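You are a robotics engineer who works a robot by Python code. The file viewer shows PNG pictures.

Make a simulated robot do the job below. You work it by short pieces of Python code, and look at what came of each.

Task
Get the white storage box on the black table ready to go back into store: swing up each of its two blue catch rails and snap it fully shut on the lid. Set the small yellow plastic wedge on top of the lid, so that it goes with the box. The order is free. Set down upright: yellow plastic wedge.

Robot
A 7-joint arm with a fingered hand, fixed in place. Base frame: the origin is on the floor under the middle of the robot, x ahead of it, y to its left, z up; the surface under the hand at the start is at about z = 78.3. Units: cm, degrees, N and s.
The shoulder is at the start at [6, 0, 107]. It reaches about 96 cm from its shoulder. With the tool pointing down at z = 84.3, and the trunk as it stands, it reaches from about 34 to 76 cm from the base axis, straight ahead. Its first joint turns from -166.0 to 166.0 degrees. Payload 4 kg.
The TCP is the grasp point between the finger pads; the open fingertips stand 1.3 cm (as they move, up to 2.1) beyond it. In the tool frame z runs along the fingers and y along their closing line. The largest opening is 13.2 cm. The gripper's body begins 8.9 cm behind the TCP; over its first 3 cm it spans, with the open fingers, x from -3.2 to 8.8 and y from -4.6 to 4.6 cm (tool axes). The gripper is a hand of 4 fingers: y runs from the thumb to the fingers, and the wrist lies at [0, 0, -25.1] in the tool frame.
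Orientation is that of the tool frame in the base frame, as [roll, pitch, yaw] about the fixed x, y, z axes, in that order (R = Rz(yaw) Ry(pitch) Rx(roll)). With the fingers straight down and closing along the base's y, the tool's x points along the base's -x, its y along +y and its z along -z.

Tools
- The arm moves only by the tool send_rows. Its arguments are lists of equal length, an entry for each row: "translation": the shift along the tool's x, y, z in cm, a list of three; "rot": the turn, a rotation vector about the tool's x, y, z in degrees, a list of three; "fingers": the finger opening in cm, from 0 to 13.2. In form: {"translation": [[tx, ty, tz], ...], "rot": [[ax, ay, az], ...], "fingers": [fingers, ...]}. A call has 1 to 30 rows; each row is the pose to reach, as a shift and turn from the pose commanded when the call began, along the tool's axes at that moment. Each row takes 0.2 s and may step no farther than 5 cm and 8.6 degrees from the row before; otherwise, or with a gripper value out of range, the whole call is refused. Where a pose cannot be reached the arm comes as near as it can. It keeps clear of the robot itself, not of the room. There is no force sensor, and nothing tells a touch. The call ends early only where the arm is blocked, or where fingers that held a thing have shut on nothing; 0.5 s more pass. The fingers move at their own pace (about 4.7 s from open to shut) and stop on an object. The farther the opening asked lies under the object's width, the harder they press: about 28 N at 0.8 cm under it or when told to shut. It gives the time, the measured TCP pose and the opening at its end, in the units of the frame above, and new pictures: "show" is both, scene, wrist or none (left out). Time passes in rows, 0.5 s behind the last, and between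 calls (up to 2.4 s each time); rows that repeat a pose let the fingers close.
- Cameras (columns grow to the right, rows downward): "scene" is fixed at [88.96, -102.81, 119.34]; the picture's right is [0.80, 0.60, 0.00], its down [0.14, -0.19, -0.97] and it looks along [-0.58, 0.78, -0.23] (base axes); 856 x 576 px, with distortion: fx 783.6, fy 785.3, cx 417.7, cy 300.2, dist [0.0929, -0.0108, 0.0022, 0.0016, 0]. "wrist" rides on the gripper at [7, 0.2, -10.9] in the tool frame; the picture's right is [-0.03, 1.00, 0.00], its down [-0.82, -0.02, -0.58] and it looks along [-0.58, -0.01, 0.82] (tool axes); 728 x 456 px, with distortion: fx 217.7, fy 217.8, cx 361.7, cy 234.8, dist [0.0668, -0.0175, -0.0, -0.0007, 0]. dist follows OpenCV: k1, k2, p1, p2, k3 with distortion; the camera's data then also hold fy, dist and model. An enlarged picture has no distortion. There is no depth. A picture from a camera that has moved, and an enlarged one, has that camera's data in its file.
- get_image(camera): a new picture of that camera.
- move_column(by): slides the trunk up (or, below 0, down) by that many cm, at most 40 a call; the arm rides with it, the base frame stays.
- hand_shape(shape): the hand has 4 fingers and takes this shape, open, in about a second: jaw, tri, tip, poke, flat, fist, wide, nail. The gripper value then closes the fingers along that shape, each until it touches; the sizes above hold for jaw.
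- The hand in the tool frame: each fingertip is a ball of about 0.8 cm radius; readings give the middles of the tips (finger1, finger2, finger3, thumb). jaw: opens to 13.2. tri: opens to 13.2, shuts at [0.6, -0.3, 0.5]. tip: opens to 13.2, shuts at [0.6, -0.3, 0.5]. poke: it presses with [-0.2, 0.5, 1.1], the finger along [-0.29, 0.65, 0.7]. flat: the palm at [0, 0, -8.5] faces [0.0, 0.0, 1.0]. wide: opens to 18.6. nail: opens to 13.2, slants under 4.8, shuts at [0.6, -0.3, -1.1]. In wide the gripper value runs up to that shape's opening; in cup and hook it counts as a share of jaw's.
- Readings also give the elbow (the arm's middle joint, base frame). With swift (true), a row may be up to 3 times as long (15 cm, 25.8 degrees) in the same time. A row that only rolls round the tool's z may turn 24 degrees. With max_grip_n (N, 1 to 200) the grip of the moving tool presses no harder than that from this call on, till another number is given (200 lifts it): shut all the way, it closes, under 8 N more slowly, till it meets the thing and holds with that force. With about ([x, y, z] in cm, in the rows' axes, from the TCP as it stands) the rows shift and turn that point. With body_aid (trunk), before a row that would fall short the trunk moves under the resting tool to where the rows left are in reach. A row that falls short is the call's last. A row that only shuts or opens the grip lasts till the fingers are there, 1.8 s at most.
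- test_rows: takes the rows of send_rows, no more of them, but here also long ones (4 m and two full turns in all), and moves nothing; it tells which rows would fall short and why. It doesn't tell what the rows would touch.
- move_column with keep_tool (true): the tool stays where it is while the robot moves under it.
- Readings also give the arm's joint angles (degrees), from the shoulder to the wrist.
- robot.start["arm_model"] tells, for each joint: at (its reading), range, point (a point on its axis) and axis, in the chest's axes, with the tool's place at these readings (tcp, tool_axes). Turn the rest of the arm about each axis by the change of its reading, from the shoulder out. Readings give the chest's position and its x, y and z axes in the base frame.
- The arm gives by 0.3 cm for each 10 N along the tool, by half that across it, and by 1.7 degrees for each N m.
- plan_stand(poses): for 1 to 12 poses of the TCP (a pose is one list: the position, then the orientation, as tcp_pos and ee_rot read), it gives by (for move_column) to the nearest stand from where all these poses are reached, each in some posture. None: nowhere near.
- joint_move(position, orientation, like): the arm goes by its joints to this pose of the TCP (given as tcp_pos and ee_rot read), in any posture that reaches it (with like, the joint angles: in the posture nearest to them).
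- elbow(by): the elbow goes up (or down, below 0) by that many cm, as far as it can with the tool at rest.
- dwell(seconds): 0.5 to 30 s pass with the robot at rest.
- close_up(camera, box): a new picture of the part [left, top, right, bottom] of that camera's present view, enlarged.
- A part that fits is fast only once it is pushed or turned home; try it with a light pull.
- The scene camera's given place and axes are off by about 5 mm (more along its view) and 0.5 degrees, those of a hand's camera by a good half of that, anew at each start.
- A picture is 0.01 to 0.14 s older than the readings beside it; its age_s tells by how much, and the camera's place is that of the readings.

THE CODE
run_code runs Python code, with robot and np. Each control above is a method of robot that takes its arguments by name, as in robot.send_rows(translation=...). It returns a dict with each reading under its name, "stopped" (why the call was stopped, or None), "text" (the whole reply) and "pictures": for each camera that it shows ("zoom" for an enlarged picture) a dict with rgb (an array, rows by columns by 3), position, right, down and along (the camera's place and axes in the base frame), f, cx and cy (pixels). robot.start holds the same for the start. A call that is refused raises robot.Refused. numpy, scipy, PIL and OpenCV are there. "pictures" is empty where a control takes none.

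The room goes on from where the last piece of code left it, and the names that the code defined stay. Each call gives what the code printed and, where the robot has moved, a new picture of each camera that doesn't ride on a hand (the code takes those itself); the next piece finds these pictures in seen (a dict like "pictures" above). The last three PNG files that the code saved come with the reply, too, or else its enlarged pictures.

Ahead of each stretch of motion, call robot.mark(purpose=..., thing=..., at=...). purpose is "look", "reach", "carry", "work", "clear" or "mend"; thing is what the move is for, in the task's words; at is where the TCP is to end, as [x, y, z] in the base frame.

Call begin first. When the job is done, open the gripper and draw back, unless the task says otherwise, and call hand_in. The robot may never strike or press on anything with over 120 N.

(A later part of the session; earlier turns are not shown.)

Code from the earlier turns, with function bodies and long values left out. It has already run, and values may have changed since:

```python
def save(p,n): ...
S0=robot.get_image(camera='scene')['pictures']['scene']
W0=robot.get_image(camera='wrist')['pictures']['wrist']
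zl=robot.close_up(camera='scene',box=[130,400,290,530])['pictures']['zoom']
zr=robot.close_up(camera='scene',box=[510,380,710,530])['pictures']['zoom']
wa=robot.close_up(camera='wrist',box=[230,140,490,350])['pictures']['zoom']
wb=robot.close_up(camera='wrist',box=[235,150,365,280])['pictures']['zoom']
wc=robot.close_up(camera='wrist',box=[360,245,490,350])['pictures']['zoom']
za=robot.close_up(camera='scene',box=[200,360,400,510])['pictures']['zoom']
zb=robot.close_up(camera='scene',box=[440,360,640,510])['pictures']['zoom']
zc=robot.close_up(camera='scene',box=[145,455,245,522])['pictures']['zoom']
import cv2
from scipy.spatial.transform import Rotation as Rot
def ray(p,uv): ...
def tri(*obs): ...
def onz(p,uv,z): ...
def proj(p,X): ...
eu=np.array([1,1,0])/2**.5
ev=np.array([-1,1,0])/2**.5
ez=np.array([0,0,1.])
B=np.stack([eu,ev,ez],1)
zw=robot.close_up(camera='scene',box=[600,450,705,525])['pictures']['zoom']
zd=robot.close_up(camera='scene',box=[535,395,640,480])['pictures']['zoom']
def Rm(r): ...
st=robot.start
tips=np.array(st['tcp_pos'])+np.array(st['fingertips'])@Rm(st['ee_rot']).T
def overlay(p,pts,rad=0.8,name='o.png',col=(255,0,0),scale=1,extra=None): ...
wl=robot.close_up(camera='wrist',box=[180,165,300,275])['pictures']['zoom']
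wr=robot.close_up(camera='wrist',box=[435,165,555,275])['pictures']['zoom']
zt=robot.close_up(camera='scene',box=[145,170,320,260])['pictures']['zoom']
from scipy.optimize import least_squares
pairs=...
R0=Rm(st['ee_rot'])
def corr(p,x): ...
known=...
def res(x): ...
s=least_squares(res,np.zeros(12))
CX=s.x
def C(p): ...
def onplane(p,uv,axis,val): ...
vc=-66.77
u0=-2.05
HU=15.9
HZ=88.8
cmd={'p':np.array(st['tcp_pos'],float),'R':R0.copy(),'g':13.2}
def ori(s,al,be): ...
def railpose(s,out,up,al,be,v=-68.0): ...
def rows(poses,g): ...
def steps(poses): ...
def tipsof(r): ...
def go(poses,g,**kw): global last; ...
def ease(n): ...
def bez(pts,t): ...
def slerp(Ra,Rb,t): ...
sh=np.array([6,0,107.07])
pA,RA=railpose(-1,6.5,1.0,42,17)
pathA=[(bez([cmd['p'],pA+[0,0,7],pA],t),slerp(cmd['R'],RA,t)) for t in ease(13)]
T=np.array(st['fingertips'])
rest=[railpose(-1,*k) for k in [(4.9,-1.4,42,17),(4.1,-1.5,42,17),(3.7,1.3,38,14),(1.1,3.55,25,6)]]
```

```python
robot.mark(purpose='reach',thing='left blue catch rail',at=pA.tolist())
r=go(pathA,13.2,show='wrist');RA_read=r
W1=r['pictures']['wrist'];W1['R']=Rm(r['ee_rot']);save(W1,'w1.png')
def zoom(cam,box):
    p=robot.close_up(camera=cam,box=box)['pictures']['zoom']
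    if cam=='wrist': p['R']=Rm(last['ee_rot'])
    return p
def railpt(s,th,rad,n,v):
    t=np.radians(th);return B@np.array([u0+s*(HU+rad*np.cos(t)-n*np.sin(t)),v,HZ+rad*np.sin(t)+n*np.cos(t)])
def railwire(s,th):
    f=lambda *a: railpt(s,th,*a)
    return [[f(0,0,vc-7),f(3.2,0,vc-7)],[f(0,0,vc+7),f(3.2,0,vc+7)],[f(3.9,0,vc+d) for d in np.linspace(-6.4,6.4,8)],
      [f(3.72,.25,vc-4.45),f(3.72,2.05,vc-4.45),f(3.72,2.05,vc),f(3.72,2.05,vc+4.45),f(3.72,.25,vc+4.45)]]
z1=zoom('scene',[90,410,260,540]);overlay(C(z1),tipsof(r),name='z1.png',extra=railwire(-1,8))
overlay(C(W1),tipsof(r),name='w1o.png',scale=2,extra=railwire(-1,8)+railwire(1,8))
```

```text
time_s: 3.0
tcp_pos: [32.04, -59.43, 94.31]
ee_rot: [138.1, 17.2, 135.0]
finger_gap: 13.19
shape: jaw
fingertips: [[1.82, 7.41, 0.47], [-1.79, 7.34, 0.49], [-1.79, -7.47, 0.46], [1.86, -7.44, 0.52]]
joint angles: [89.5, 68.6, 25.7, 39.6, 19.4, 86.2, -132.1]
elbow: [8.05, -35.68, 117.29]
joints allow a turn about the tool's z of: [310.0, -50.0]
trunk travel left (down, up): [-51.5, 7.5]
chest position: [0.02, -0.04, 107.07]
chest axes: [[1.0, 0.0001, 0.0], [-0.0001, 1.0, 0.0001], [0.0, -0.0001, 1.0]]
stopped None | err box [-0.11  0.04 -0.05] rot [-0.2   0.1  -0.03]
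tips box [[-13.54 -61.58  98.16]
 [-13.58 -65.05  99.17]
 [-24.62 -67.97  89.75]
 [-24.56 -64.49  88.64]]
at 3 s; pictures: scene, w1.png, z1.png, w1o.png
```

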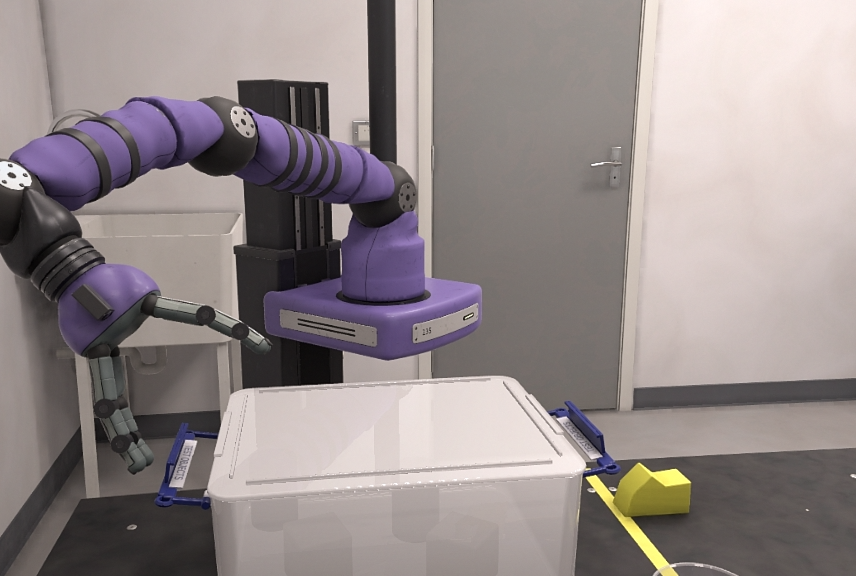

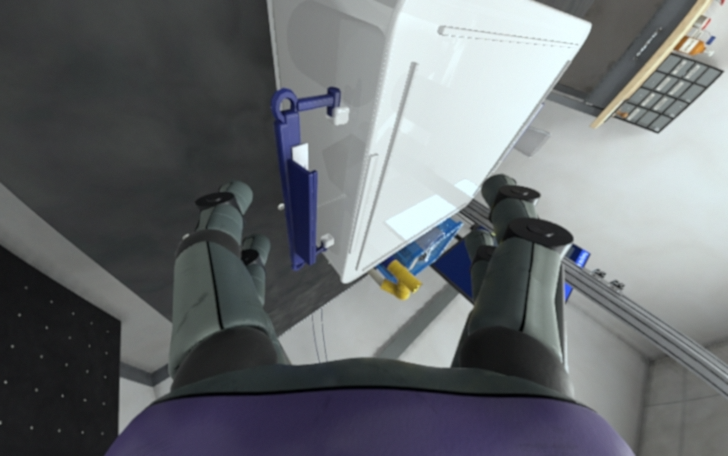

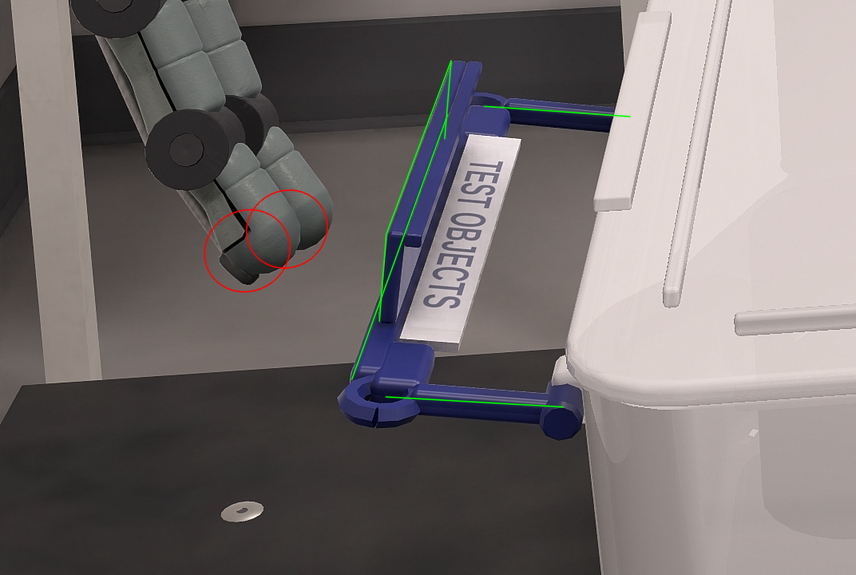

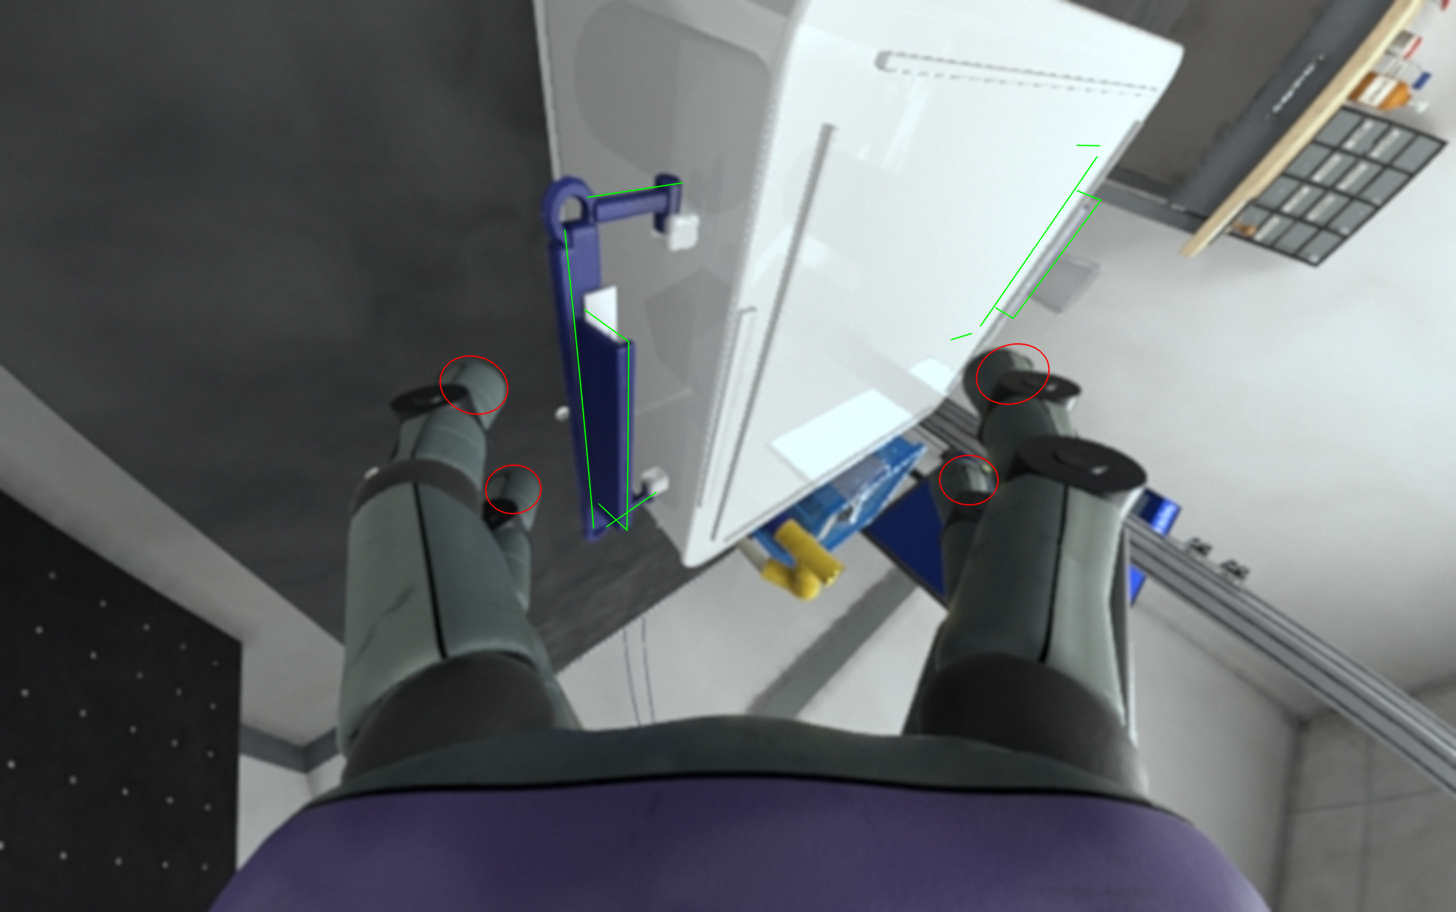

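```python
w1a=zoom('wrist',[260,15,470,185]);save(w1a,'w1a.png')
w1b=zoom('wrist',[260,150,400,295]);save(w1b,'w1b.png')
z1b=zoom('scene',[170,285,300,375]);overlay(C(z1b),tipsof(r),name='z1b.png')
tips1=tipsof(r)
print(proj(C(z1b),tips1),proj(C(z1),tips1))
```

```text
[[ 603.85  399.74]
 [ 588.23  400.02]
 [-201.43 1145.87]
 [-144.46 1114.74]] [[ 808.13 -269.82]
 [ 797.25 -269.62]
 [ 246.87  250.22]
 [ 286.58  228.52]]
at 3 s; pictures: w1a.png, w1b.png, z1b.png
```

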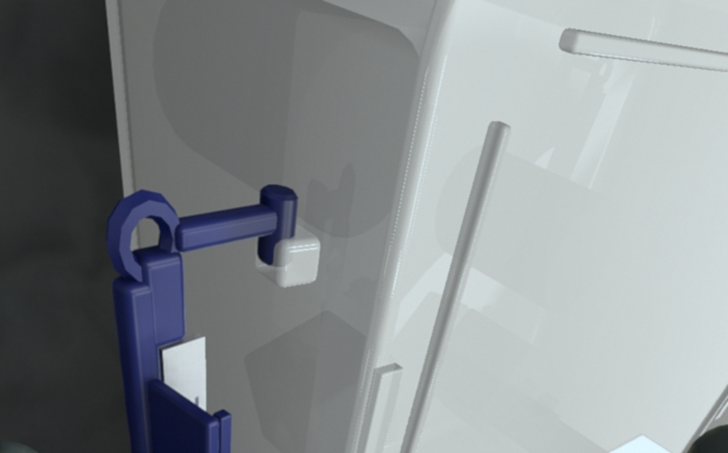

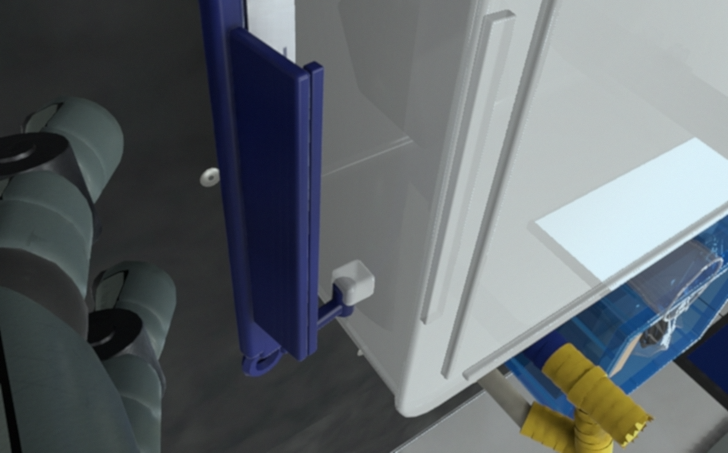

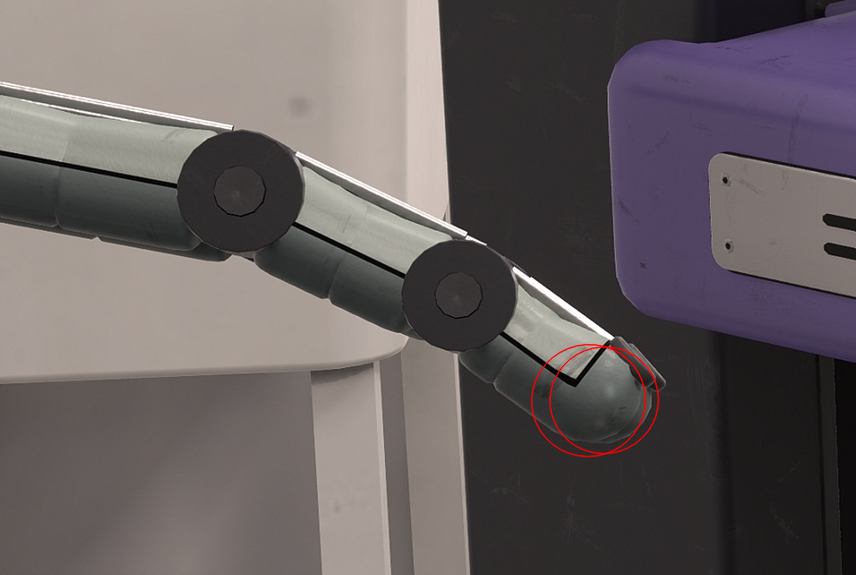

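```python
pairs={k:list(v) for k,v in pairs.items()}
def add(n,*o): pairs.setdefault(n,[]).extend(o)
add('Frib_l',(w1a,(573,40)));add('Lrib_far',(w1a,(501,124)));add('Lring_far',(w1a,(146,231)));add('Lring_near',(w1b,(263,361)))
add('Lrib_near',(za,(166,440)),(w1b,(448,376)));add('Nrib_l',(za,(222,461)),(w1b,(466,376)));add('screw3',(w1b,(210,177)))
add('Lbead_far',(zl,(504,55)),(w1b,(504,13)));add('Lbead_near',(zl,(461,239)),(w1b,(431,321)))
add('Llip_far',(zl,(315,104)),(w1b,(309,66)));add('Llip_near',(zc,(216,66)),(w1b,(310,353)))
add('Llab_o',(zl,(317,177)),(w1a,(162,347)));add('Llab_i',(zl,(369,181)),(w1a,(205,338)))
known+= [(z1b,(594,388),tips1[1]),(z1,(255,235),tips1[2]),(z1,(294,214),tips1[3])]
def res(x):
    r=list(x[0:3]/0.5)+list(x[3:6]/0.4)+list(x[6:9]/0.25)+list(x[9:12]/0.25)
    Q={}
    for n,o in pairs.items():
        oo=[(corr(p,x),uv) for p,uv in o];X,e=tri(*oo);Q[n]=X
        for q,uv in oo:
            c,d=ray(q,uv);r+=list(np.cross(X-c,d)/0.07)
    for p,uv,X in known:
        c,d=ray(corr(p,x),uv);r+=list(np.cross(X-c,d)/(0.15))
    zs=np.array([Q[n][2] for n in Q if 'rib' in n or 'bead' in n]);r+=list((zs-zs.mean())/0.05)
    zs=np.array([Q[n][2] for n in('screw1','screw2','screw3')]);r+=list((zs-zs.mean())/0.1);r.append((zs.mean()-78.4)/0.3)
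    res.Q=Q
    return np.array(r)
s=least_squares(res,CX);CX=s.x;print(CX,s.cost);res(CX)
for n,X in res.Q.items(): print(n,B.T@X,tri(*[(corr(p,CX),uv) for p,uv in pairs[n]])[1])
for p,uv,X in known: print(proj(C(p),X)[0]-uv)
print('hub',onplane(zc,(517,427),1,-74.4))
```

```text
[-2.88  2.92 -2.44  0.4   1.9   0.3  -0.19  0.11  2.06  4.37 -2.39  0.11] 9322.102444475258
Lrib_far [-16.59 -58.39  92.52] [0.63, 0.41, 0.92]
Frib_l [-15.43 -57.38  92.44] [0.72, 0.4, 0.98]
Frib_r [  7.6  -57.19  92.58] [0.2, 0.2]
Rrib_far [  8.71 -58.37  92.62] [0.14, 0.14]
Rrib_near [  9.03 -76.2   92.89] [0.42, 0.42]
Nrib_r [  7.97 -77.39  92.92] [0.44, 0.44]
Lring_far [-21.52 -60.34  90.53] [0.15, 0.49, 0.52]
Lring_near [-21.51 -73.85  90.09] [0.34, 0.99, 1.15]
Rring_far [ 13.79 -60.67  90.1 ] [0.16, 0.16]
Rring_near [ 14.06 -73.96  90.38] [0.37, 0.37]
Rbead_far [ 10.19 -62.48  92.6 ] [0.03, 0.03]
Rbead_near [ 10.32 -71.95  92.76] [0.33, 0.33]
Rlip_far [ 13.83 -63.    91.97] [0.07, 0.07]
Rlip_near [ 13.93 -71.44  92.1 ] [0.35, 0.35]
wedge_c1 [ 25.55 -64.46  83.54] [0.04, 0.04]
wedge_c2 [ 25.48 -61.5   83.49] [0.1, 0.1]
screw1 [ 17.7  -58.84  80.54] [0.19, 0.19]
screw2 [ 19.93 -58.91  80.52] [0.19, 0.19]
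screw3 [-25.19 -62.32  86.03] [3.07, 4.84, 5.49]
Lrib_near [-16.73 -74.39  91.91] [0.41, 0.41]
Nrib_l [-15.64 -75.56  91.83] [0.5, 0.5]
Lbead_far [-18.12 -61.56  92.34] [0.48, 0.48]
Lbead_near [-18.11 -70.16  92.02] [0.38, 0.38]
Llip_far [-21.59 -61.76  91.93] [0.06, 0.06]
Llip_near [-21.57 -69.54  91.54] [0.01, 0.01]
Llab_o [-21.68 -61.6   90.31] [0.04, 0.04]
Llab_i [-20.74 -61.71  90.14] [0.15, 0.15]
[38.57 -8.8 ]
[ 41.97 -11.35]
[ 12.76 -13.27]
[10.42 -4.97]
[-36.65   8.08]
[-20.88  25.51]
[162.25  50.29]
[109.73  74.  ]
[48.56 23.11]
[ 2.22 68.22]
[ 7.62 67.38]
hub [-18.37 -74.4   89.95]
at 3 s; pictures: none, as the robot has not moved
```

```python
pairs['screw3']=pairs['screw3'][:2]
add('screw4',(wb,(285,236)),(w1b,(210,177)))
s=least_squares(res,np.zeros(12),loss='soft_l1');CX=s.x;print(CX,s.cost);res(CX)
for n,X in res.Q.items(): print(n,B.T@X,tri(*[(corr(p,CX),uv) for p,uv in pairs[n]])[1])
for p,uv,X in known: print(proj(C(p),X)[0]-uv)
print('hub',onplane(zc,(517,427),1,res.Q['Lring_near']@ev-0.5))
```

```text
[ 0.54 -0.75  0.29  0.21  0.24 -0.34  0.13  0.03 -0.24  0.63 -0.01  0.4 ] 21.0111315067295
Lrib_far [-15.72 -57.52  91.79] [0.04, 0.06, 0.07]
Frib_l [-14.44 -56.3   91.81] [0.04, 0.08, 0.07]
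Frib_r [ 10.53 -56.29  91.76] [0.01, 0.01]
Rrib_far [ 11.7  -57.58  91.82] [0.01, 0.01]
Rrib_near [ 11.63 -76.42  91.78] [0.02, 0.02]
Nrib_r [ 10.45 -77.63  91.76] [0.03, 0.03]
Lring_far [-21.28 -59.84  89.06] [0.14, 0.07, 0.08]
Lring_near [-21.42 -74.03  89.04] [0.02, 0.08, 0.08]
Rring_far [ 17.33 -59.89  89.05] [0.08, 0.08]
Rring_near [ 17.31 -74.06  89.09] [0.0, 0.0]
Rbead_far [ 13.2  -61.98  91.78] [0.04, 0.04]
Rbead_near [ 13.11 -72.01  91.77] [0.02, 0.02]
Rlip_far [ 17.2  -62.53  91.12] [0.07, 0.07]
Rlip_near [ 17.11 -71.5   91.09] [0.04, 0.04]
wedge_c1 [ 30.61 -63.65  81.72] [0.01, 0.01]
wedge_c2 [ 30.62 -60.42  81.72] [0.02, 0.02]
screw1 [ 22.27 -57.27  78.21] [0.01, 0.01]
screw2 [ 24.74 -57.36  78.23] [0.01, 0.01]
screw3 [-27.8  -57.49  78.23] [0.0, 0.0]
Lrib_near [-15.78 -76.43  91.8 ] [0.02, 0.02]
Nrib_l [-14.6  -77.56  91.76] [0.04, 0.04]
Lbead_far [-17.17 -61.97  91.75] [0.0, 0.0]
Lbead_near [-17.26 -72.    91.78] [0.06, 0.06]
Llip_far [-21.16 -62.44  91.05] [0.02, 0.02]
Llip_near [-21.16 -71.39  91.07] [0.04, 0.04]
Llab_o [-21.3  -61.96  89.16] [0.03, 0.03]
Llab_i [-20.2  -62.04  89.02] [0.01, 0.01]
screw4 [-17.82 -76.74  77.92] [0.01, 0.01]
[-0.29 -5.27]
[-2.82 -3.84]
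[ 3.67 -6.36]
[ 6.84 -2.66]
[6.17 8.78]
[1.67 5.2 ]
[-17.29   9.28]
[-15.5    4.55]
[-0.29 -3.07]
[ 4.   -0.79]
[ 3.12 -0.45]
hub [-18.12 -74.53  88.5 ]
at 3 s; pictures: none, as the robot has not moved
```

```python
u0=-2.03;vc=-66.97;HU=16.1;HZ=88.5
VT=-68.4
def arcpose(s,psi,al0,be0,al1=27,be1=6):
    f=np.clip((psi+21)/(73+21),0,1)
    Rr=np.interp(psi,[-21,0,40,73],[4.45,4.1,3.85,3.72])
    return railpose(s,Rr*np.cos(np.radians(psi)),Rr*np.sin(np.radians(psi)),al0+(al1-al0)*f,be0+(be1-be0)*f,VT)
pU,RU=arcpose(-1,-21,42,17)
under=[(bez([cmd['p'],railpose(-1,5.2,-1.5,42,17,VT)[0],pU],t),RU) for t in ease(5)]
swing=[arcpose(-1,-21+(56+21)*t,42,17) for t in ease(12)]
robot.mark(purpose='work',thing='left blue catch rail',at=arcpose(-1,73,42,17)[0].tolist())
print(steps(under+swing).max(0))
r=go(under+swing,13.2,show='wrist')
W2=r['pictures']['wrist'];W2['R']=Rm(r['ee_rot'])
z2=zoom('scene',[150,400,290,520]);overlay(C(z2),tipsof(r),name='z2.png',extra=railwire(-1,73))
w2=zoom('wrist',[170,90,430,300]);overlay(C(w2),tipsof(r),name='w2.png',extra=railwire(-1,73))
```

```text
[1.24 1.97]
time_s: 6.6
tcp_pos: [36.57, -56.57, 95.43]
ee_rot: [150.2, 8.0, 135.3]
finger_gap: 13.2
shape: jaw
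fingertips: [[1.82, 7.41, 0.47], [-1.79, 7.34, 0.49], [-1.79, -7.47, 0.46], [1.86, -7.44, 0.52]]
joint angles: [80.1, 60.2, 19.6, 47.5, 13.5, 80.3, -119.5]
elbow: [12.87, -33.06, 122.64]
joints allow a turn about the tool's z of: [310.0, -60.0]
trunk travel left (down, up): [-51.5, 7.5]
chest position: [0.05, -0.03, 107.07]
chest axes: [[1.0, 0.0001, -0.0003], [-0.0001, 1.0, 0.0], [0.0003, 0.0, 1.0]]
stopped None | err box [-0.1   0.19 -0.01] rot [-0.01 -0.09  0.31]
tips box [[ -7.49 -63.57  98.42]
 [ -7.52 -67.15  98.87]
 [-20.38 -68.24  91.61]
 [-20.35 -64.63  91.06]]
at 7 s; pictures: scene, z2.png, w2.png
```

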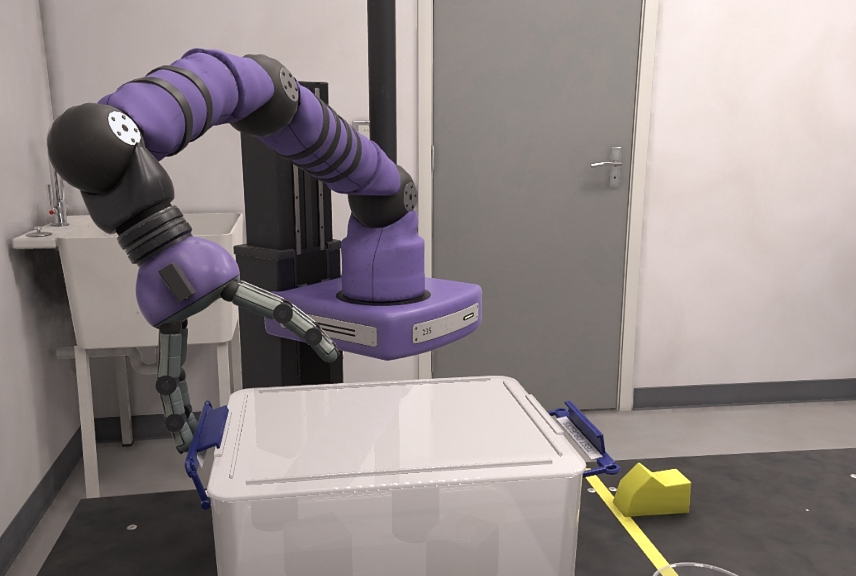

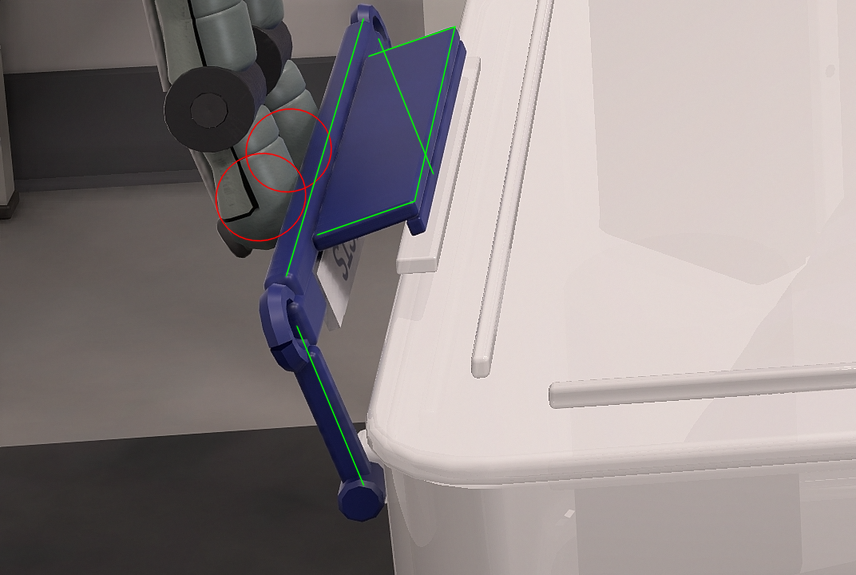

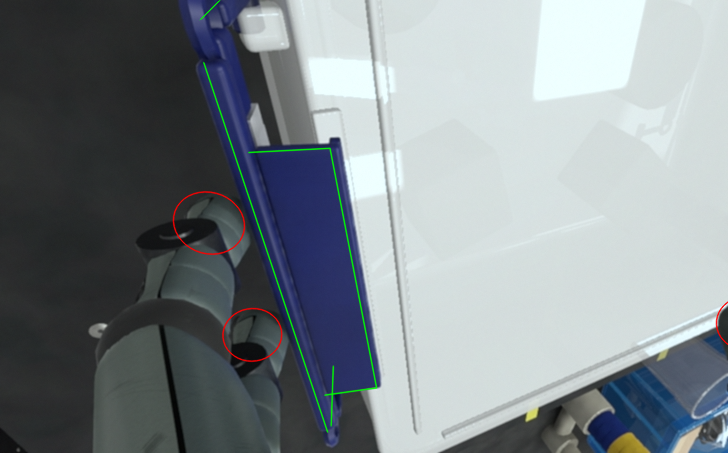

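```python
press=[arcpose(-1,56+(77-56)*t,42,17) for t in ease(6)]
r=go(press,13.2)
z3=zoom('scene',[150,400,290,520]);overlay(C(z3),tipsof(r),name='z3.png',extra=railwire(-1,90))
w3=zoom('wrist',[170,90,430,300]);overlay(C(w3),tipsof(r),name='w3.png',extra=railwire(-1,90))
def shift(a,b,box):
    l,t,rr,bb=box
    A=cv2.cvtColor(np.asarray(a['rgb']).astype(np.uint8),cv2.COLOR_RGB2GRAY);Bm=cv2.cvtColor(np.asarray(b['rgb']).astype(np.uint8),cv2.COLOR_RGB2GRAY)
    m=cv2.matchTemplate(Bm,A[t:bb,l:rr],cv2.TM_CCOEFF_NORMED);_,v,_,loc=cv2.minMaxLoc(m);return loc[0]-l,loc[1]-t,round(v,2)
print(shift(z2,z3,(450,320,620,430)))
```

```text
time_s: 8.2
tcp_pos: [37.74, -55.82, 95.73]
ee_rot: [153.2, 6.2, 135.0]
finger_gap: 13.2
shape: jaw
fingertips: [[1.82, 7.41, 0.47], [-1.79, 7.34, 0.49], [-1.79, -7.48, 0.43], [1.79, -7.5, 0.44]]
joint angles: [77.6, 58.5, 18.2, 48.8, 11.9, 79.3, -116.4]
elbow: [14.32, -32.43, 123.47]
joints allow a turn about the tool's z of: [300.0, -60.0]
trunk travel left (down, up): [-51.5, 7.5]
chest position: [0.03, -0.04, 107.07]
chest axes: [[1.0, 0.0001, -0.0001], [-0.0001, 1.0, 0.0001], [0.0001, -0.0001, 1.0]]
stopped None | err box [-0.21  0.06  0.02] rot [-0.2   0.2  -0.02]
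tips box [[ -5.96 -64.03  98.44]
 [ -6.01 -67.63  98.78]
 [-19.27 -68.34  92.19]
 [-19.28 -64.79  91.78]]
(0, 0, 0.99)
at 8 s; pictures: scene, z3.png, w3.png
```

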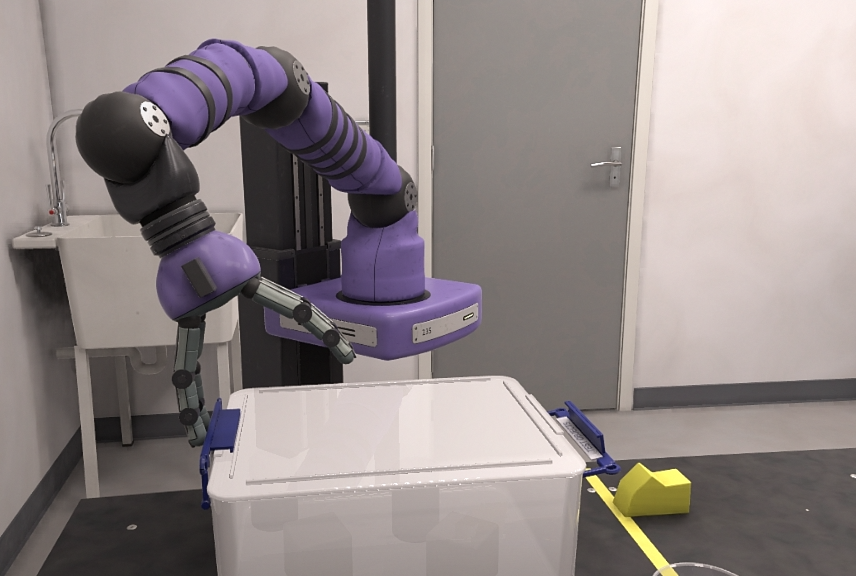

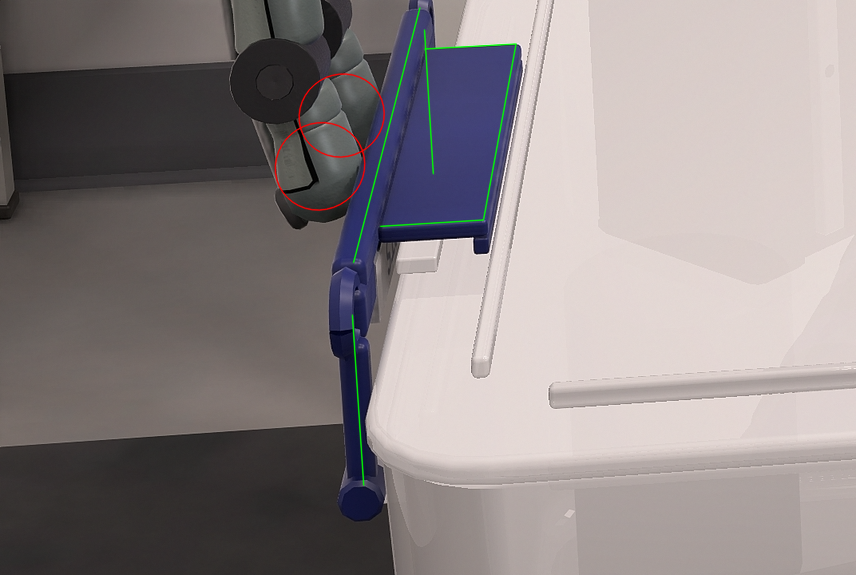

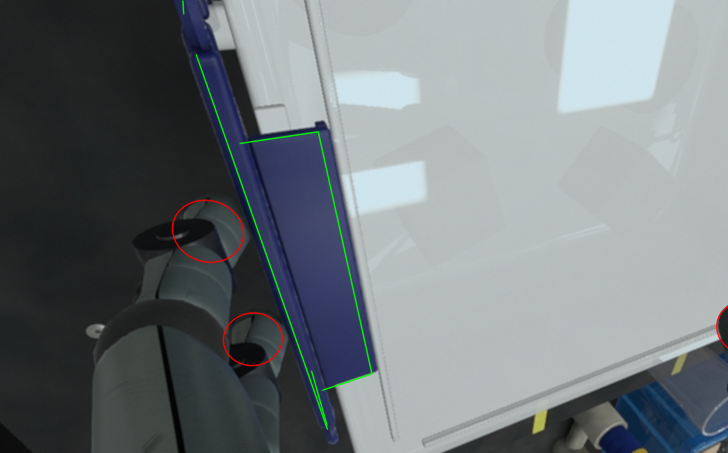

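```python
p0=cmd['p'].copy()
r=go([(p0+eu*0.25*t,cmd['R']) for t in ease(2)],13.2)
z4=zoom('scene',[150,400,290,520]);overlay(C(z4),tipsof(r),name='z4.png',extra=railwire(-1,90))
print('box',shift(z3,z4,(450,320,620,430)),'lip',shift(z3,z4,(440,200,500,260)),'ring',shift(z3,z4,(322,260,375,370)))
```

```text
time_s: 9.1
tcp_pos: [37.97, -55.56, 95.65]
ee_rot: [153.0, 6.1, 135.2]
finger_gap: 13.2
shape: jaw
fingertips: [[1.82, 7.41, 0.47], [-1.79, 7.34, 0.49], [-1.79, -7.48, 0.43], [1.79, -7.5, 0.44]]
joint angles: [77.5, 58.1, 18.2, 49.7, 11.9, 78.9, -116.4]
elbow: [14.41, -32.39, 123.72]
joints allow a turn about the tool's z of: [300.0, -70.0]
trunk travel left (down, up): [-51.5, 7.5]
chest position: [0.02, -0.06, 107.07]
chest axes: [[1.0, 0.0001, 0.0], [-0.0001, 1.0, 0.0003], [0.0, -0.0003, 1.0]]
stopped None | err box [-0.11  0.08 -0.06] rot [-0.1 -0.   0.2]
tips box [[ -5.63 -63.99  98.39]
 [ -5.67 -67.58  98.72]
 [-18.9  -68.34  92.08]
 [-18.93 -64.78  91.68]]
box (7, -1, 0.93) lip (8, -1, 0.97) ring (9, -2, 0.98)
at 9 s; pictures: scene, z4.png
```

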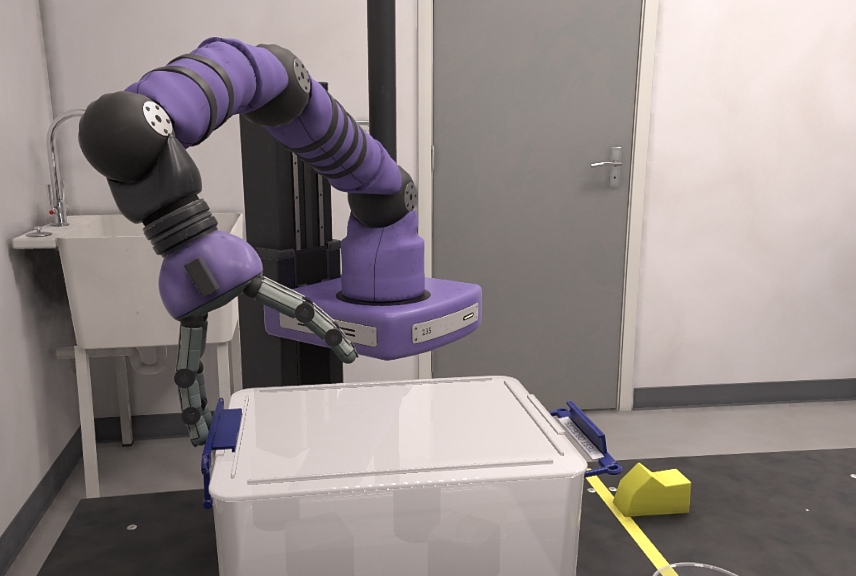

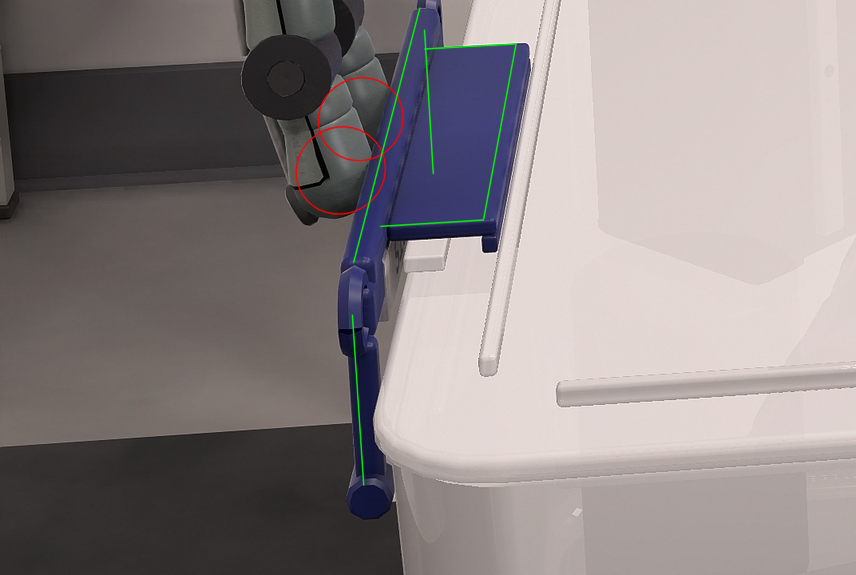

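```python
X,e=tri((C(S0),(697,575)),(C(wc),(492,396)));print('tube rim',B.T@X,e)
u0=-2.03+0.14
pB,RB=railpose(1,6.3,1.3,42,9,VT)
pa,Ra=cmd['p'].copy(),cmd['R'].copy()
def sm(t,a,b): t=np.clip((t-a)/(b-a),0,1);return t
pathB=[(bez([pa,pa-eu*4+ez*7,pB+ez*9+eu*1,pB],t),slerp(Ra,RB,sm(t,0.03,1))) for t in ease(16)]
print(steps(pathB).max(0))
for p,R in pathB: print(((p+T@R.T)@B).ravel())
print(robot.test_rows(**rows(pathB+[arcpose(1,a,42,9,27,4) for a in(-21,20,50,76)],13.2))['text'])
z5=zoom('scene',[510,380,710,530]);overlay(C(z5),[],name='z5.png',extra=railwire(1,8))
```

```text
tube rim [ 30.87 -70.77  82.05] [6.8, 6.8]
[4.39 6.94]
[ -5.61 -64.1   98.65  -5.67 -67.69  98.98 -18.88 -68.39  92.32 -18.82 -64.76  91.9 ]
[ -5.78 -64.1   99.16  -5.83 -67.7   99.49 -19.11 -68.38  92.96 -19.06 -64.76  92.53]
[ -5.59 -64.14  99.62  -5.66 -67.74  99.97 -19.29 -68.33  94.2  -19.23 -64.71  93.77]
[ -4.77 -64.19 100.12  -4.84 -67.78 100.47 -18.88 -68.26  95.77 -18.82 -64.63  95.32]
[ -3.01 -64.25 100.49  -3.09 -67.84 100.87 -17.51 -68.15  97.5  -17.44 -64.53  97.03]
[ -0.2  -64.3  100.62  -0.29 -67.89 101.02 -14.99 -68.01  99.2  -14.93 -64.39  98.71]
[  3.5  -64.36 100.39   3.4  -67.95 100.82 -11.41 -67.85 100.7  -11.35 -64.23 100.19]
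[  7.7  -64.42  99.73   7.6  -68.   100.18  -7.12 -67.67 101.84  -7.06 -64.06 101.31]
[ 11.87 -64.49  98.63  11.77 -68.06  99.12  -2.63 -67.48 102.52  -2.58 -63.88 101.96]
[ 15.51 -64.55  97.15  15.41 -68.12  97.67   1.51 -67.31 102.71   1.54 -63.7  102.13]
[ 18.22 -64.61  95.42  18.13 -68.18  95.95   4.86 -67.16 102.44   4.88 -63.55 101.84]
[ 19.89 -64.68  93.59  19.8  -68.24  94.15   7.2  -67.03 101.84   7.21 -63.43 101.23]
[ 20.62 -64.74  91.88  20.54 -68.3   92.46   8.58 -66.94 101.08   8.58 -63.34 100.46]
[ 20.73 -64.78  90.48  20.66 -68.34  91.07   9.21 -66.88 100.36   9.2  -63.28  99.73]
[ 20.59 -64.81  89.57  20.53 -68.37  90.16   9.42 -66.84  99.84   9.41 -63.25  99.21]
[ 20.51 -64.82  89.25  20.44 -68.38  89.84   9.46 -66.83  99.65   9.44 -63.23  99.02]
every row is in reach
fingertips at the last pose, as now bent (base frame): [[56.4, -35.2, 91.9], [58.9, -37.7, 92.1], [49.2, -46.8, 98.9], [46.7, -44.2, 98.6]]
at 9 s; pictures: scene, z5.png
```

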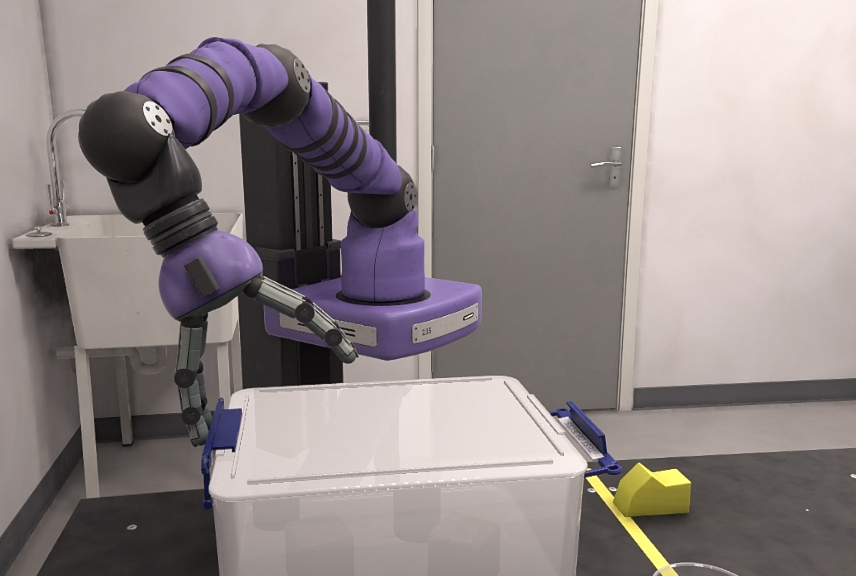

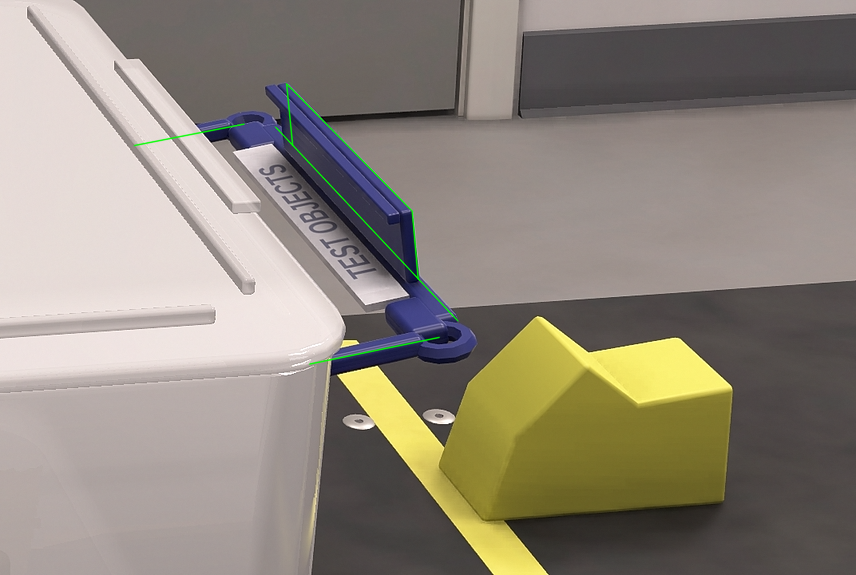

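```python
robot.mark(purpose='reach',thing='right blue catch rail',at=pB.tolist())
r=go(pathB,13.2,show='wrist');tips5=tipsof(r)
W5=r['pictures']['wrist'];W5['R']=Rm(r['ee_rot'])
z6=zoom('scene',[150,400,290,520]);overlay(C(z6),[],name='z6.png',extra=railwire(-1,90))
print('box',shift(z4,z6,(450,320,620,430)),'lip',shift(z4,z6,(448,200,508,260)),'ring',shift(z4,z6,(330,260,383,370)))
z7=zoom('scene',[510,380,710,530]);overlay(C(z7),tips5,name='z7.png',extra=railwire(1,8))
overlay(C(W5),tips5,name='w5o.png',scale=2,extra=railwire(1,8))
```

```text
time_s: 12.7
tcp_pos: [57.26, -35.78, 94.78]
ee_rot: [-137.9, 8.9, 135.0]
finger_gap: 13.12
shape: jaw
fingertips: [[1.82, 7.41, 0.47], [-1.79, 7.34, 0.49], [-1.79, -7.41, 0.57], [1.83, -7.44, 0.52]]
joint angles: [14.8, 58.1, -10.6, 57.0, -33.0, 79.1, -52.6]
elbow: [37.68, -9.16, 123.39]
joints allow a turn about the tool's z of: [260.0, -130.0]
trunk travel left (down, up): [-51.5, 7.5]
chest position: [0.05, -0.03, 107.07]
chest axes: [[1.0, 0.0001, -0.0003], [-0.0001, 1.0, 0.0], [0.0003, 0.0, 1.0]]
stopped None | err box [-0.13  0.    0.01] rot [ 0.1   0.1  -0.02]
tips box [[ 20.37 -64.81  89.25]
 [ 20.31 -68.38  89.84]
 [  9.31 -66.85  99.55]
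 [  9.32 -63.27  99.04]]
box (6, -1, 0.92) lip (6, 0, 0.98) ring (7, -1, 0.96)
at 13 s; pictures: scene, z6.png, z7.png, w5o.png
```

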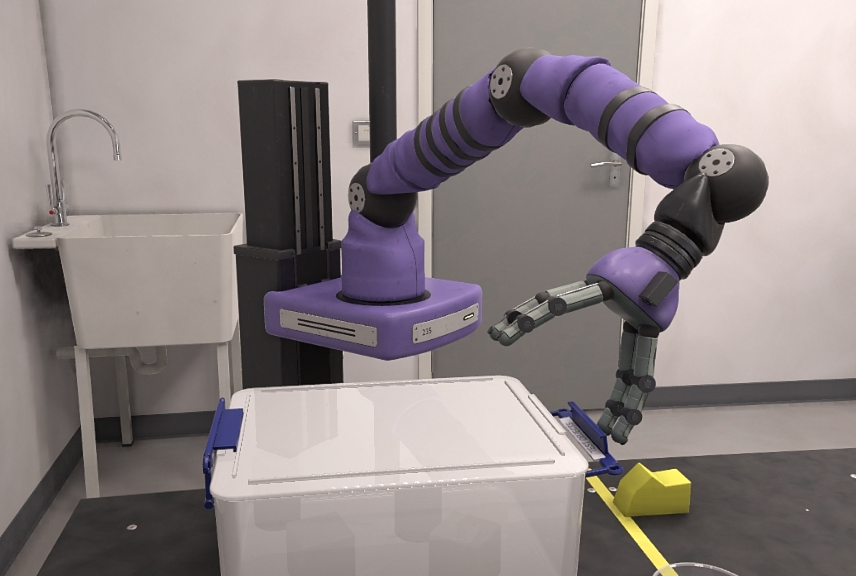

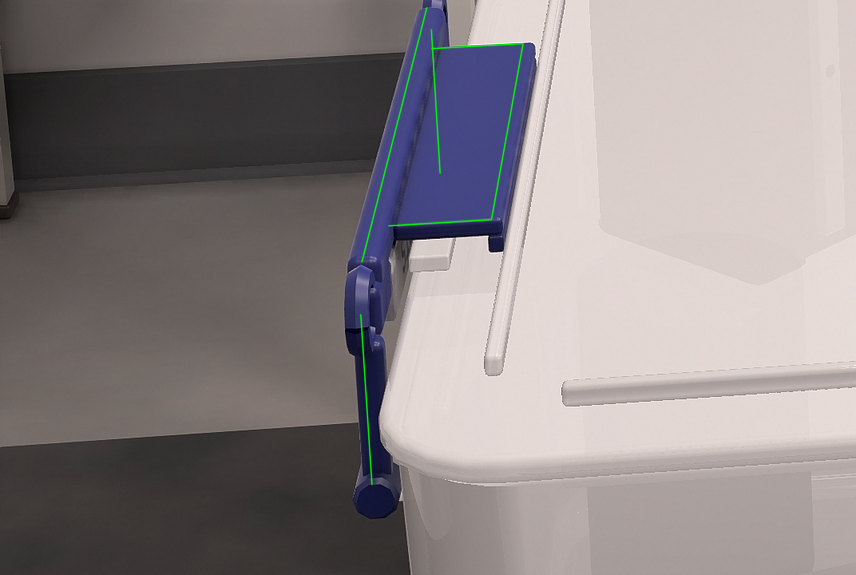

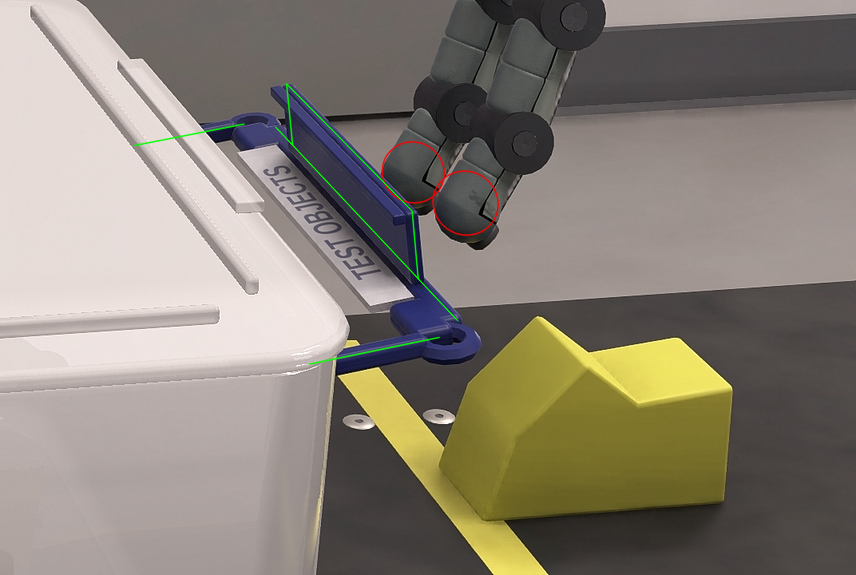

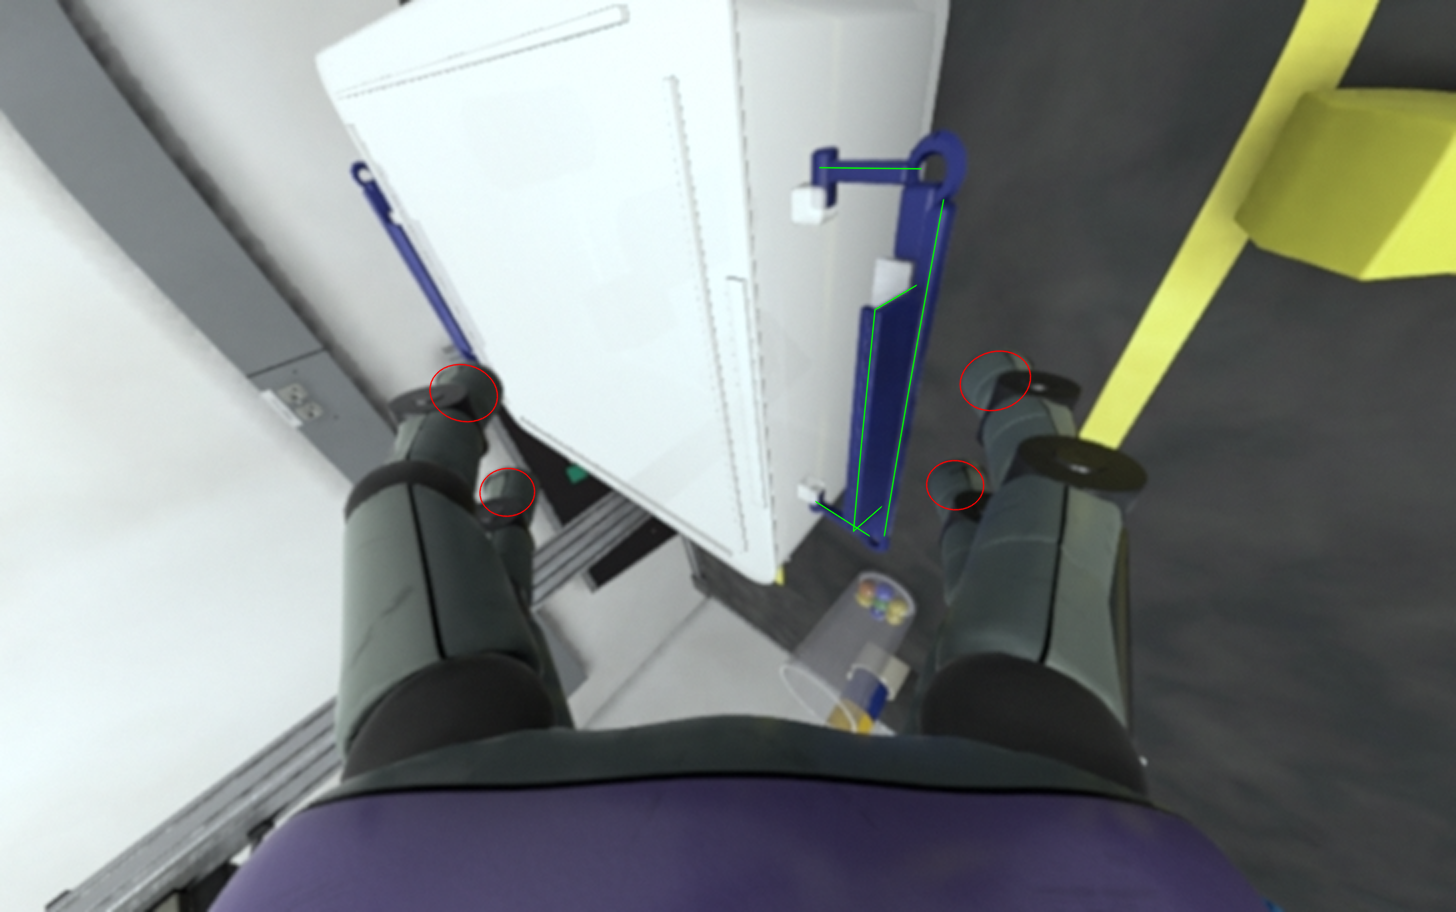

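```python
w5=zoom('wrist',[590,20,728,160]);save(w5,'w5.png')
u0=-1.77
pU,RU=arcpose(1,-21,42,9,27,4)
under=[(bez([cmd['p'],railpose(1,5.2,-1.5,42,9,VT)[0],pU],t),RU) for t in ease(5)]
psis=np.array([-18,-11,-2,8,18,28,38,47,55,61.5,66.5,70,72.5,74,74.5])
swing=[arcpose(1,a,42,9,27,4) for a in psis]
robot.mark(purpose='work',thing='right blue catch rail',at=swing[-1][0].tolist())
r=go(under+swing,13.2)
z8=zoom('scene',[510,380,710,530]);overlay(C(z8),tipsof(r),name='z8.png',extra=railwire(1,90))
w8=zoom('wrist',[300,90,560,300]);overlay(C(w8),tipsof(r),name='w8.png',extra=railwire(1,90))
print('box',shift(z7,z8,(120,290,235,345)))
```

```text
time_s: 17.2
tcp_pos: [53.13, -40.67, 95.63]
ee_rot: [-153.0, 4.3, 134.9]
finger_gap: 13.14
shape: jaw
fingertips: [[1.8, 7.69, 0.43], [-1.8, 7.6, 0.53], [-1.79, -7.41, 0.57], [1.83, -7.44, 0.52]]
joint angles: [27.9, 50.1, -4.5, 63.7, -25.2, 71.2, -65.5]
elbow: [33.31, -14.72, 127.79]
joints allow a turn about the tool's z of: [280.0, -120.0]
trunk travel left (down, up): [-51.5, 7.5]
chest position: [0.06, -0.02, 107.07]
chest axes: [[1.0, 0.0001, -0.0003], [-0.0001, 1.0, -0.0001], [0.0003, 0.0001, 1.0]]
stopped None | err box [-0.12  0.01 -0.12] rot [-0.3  0.  -0.1]
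tips box [[ 15.47 -64.83  91.63]
 [ 15.34 -68.43  91.85]
 [  1.95 -67.89  98.61]
 [  1.95 -64.27  98.4 ]]
box (0, 0, 0.98)
at 17 s; pictures: scene, w5.png, z8.png, w8.png
```

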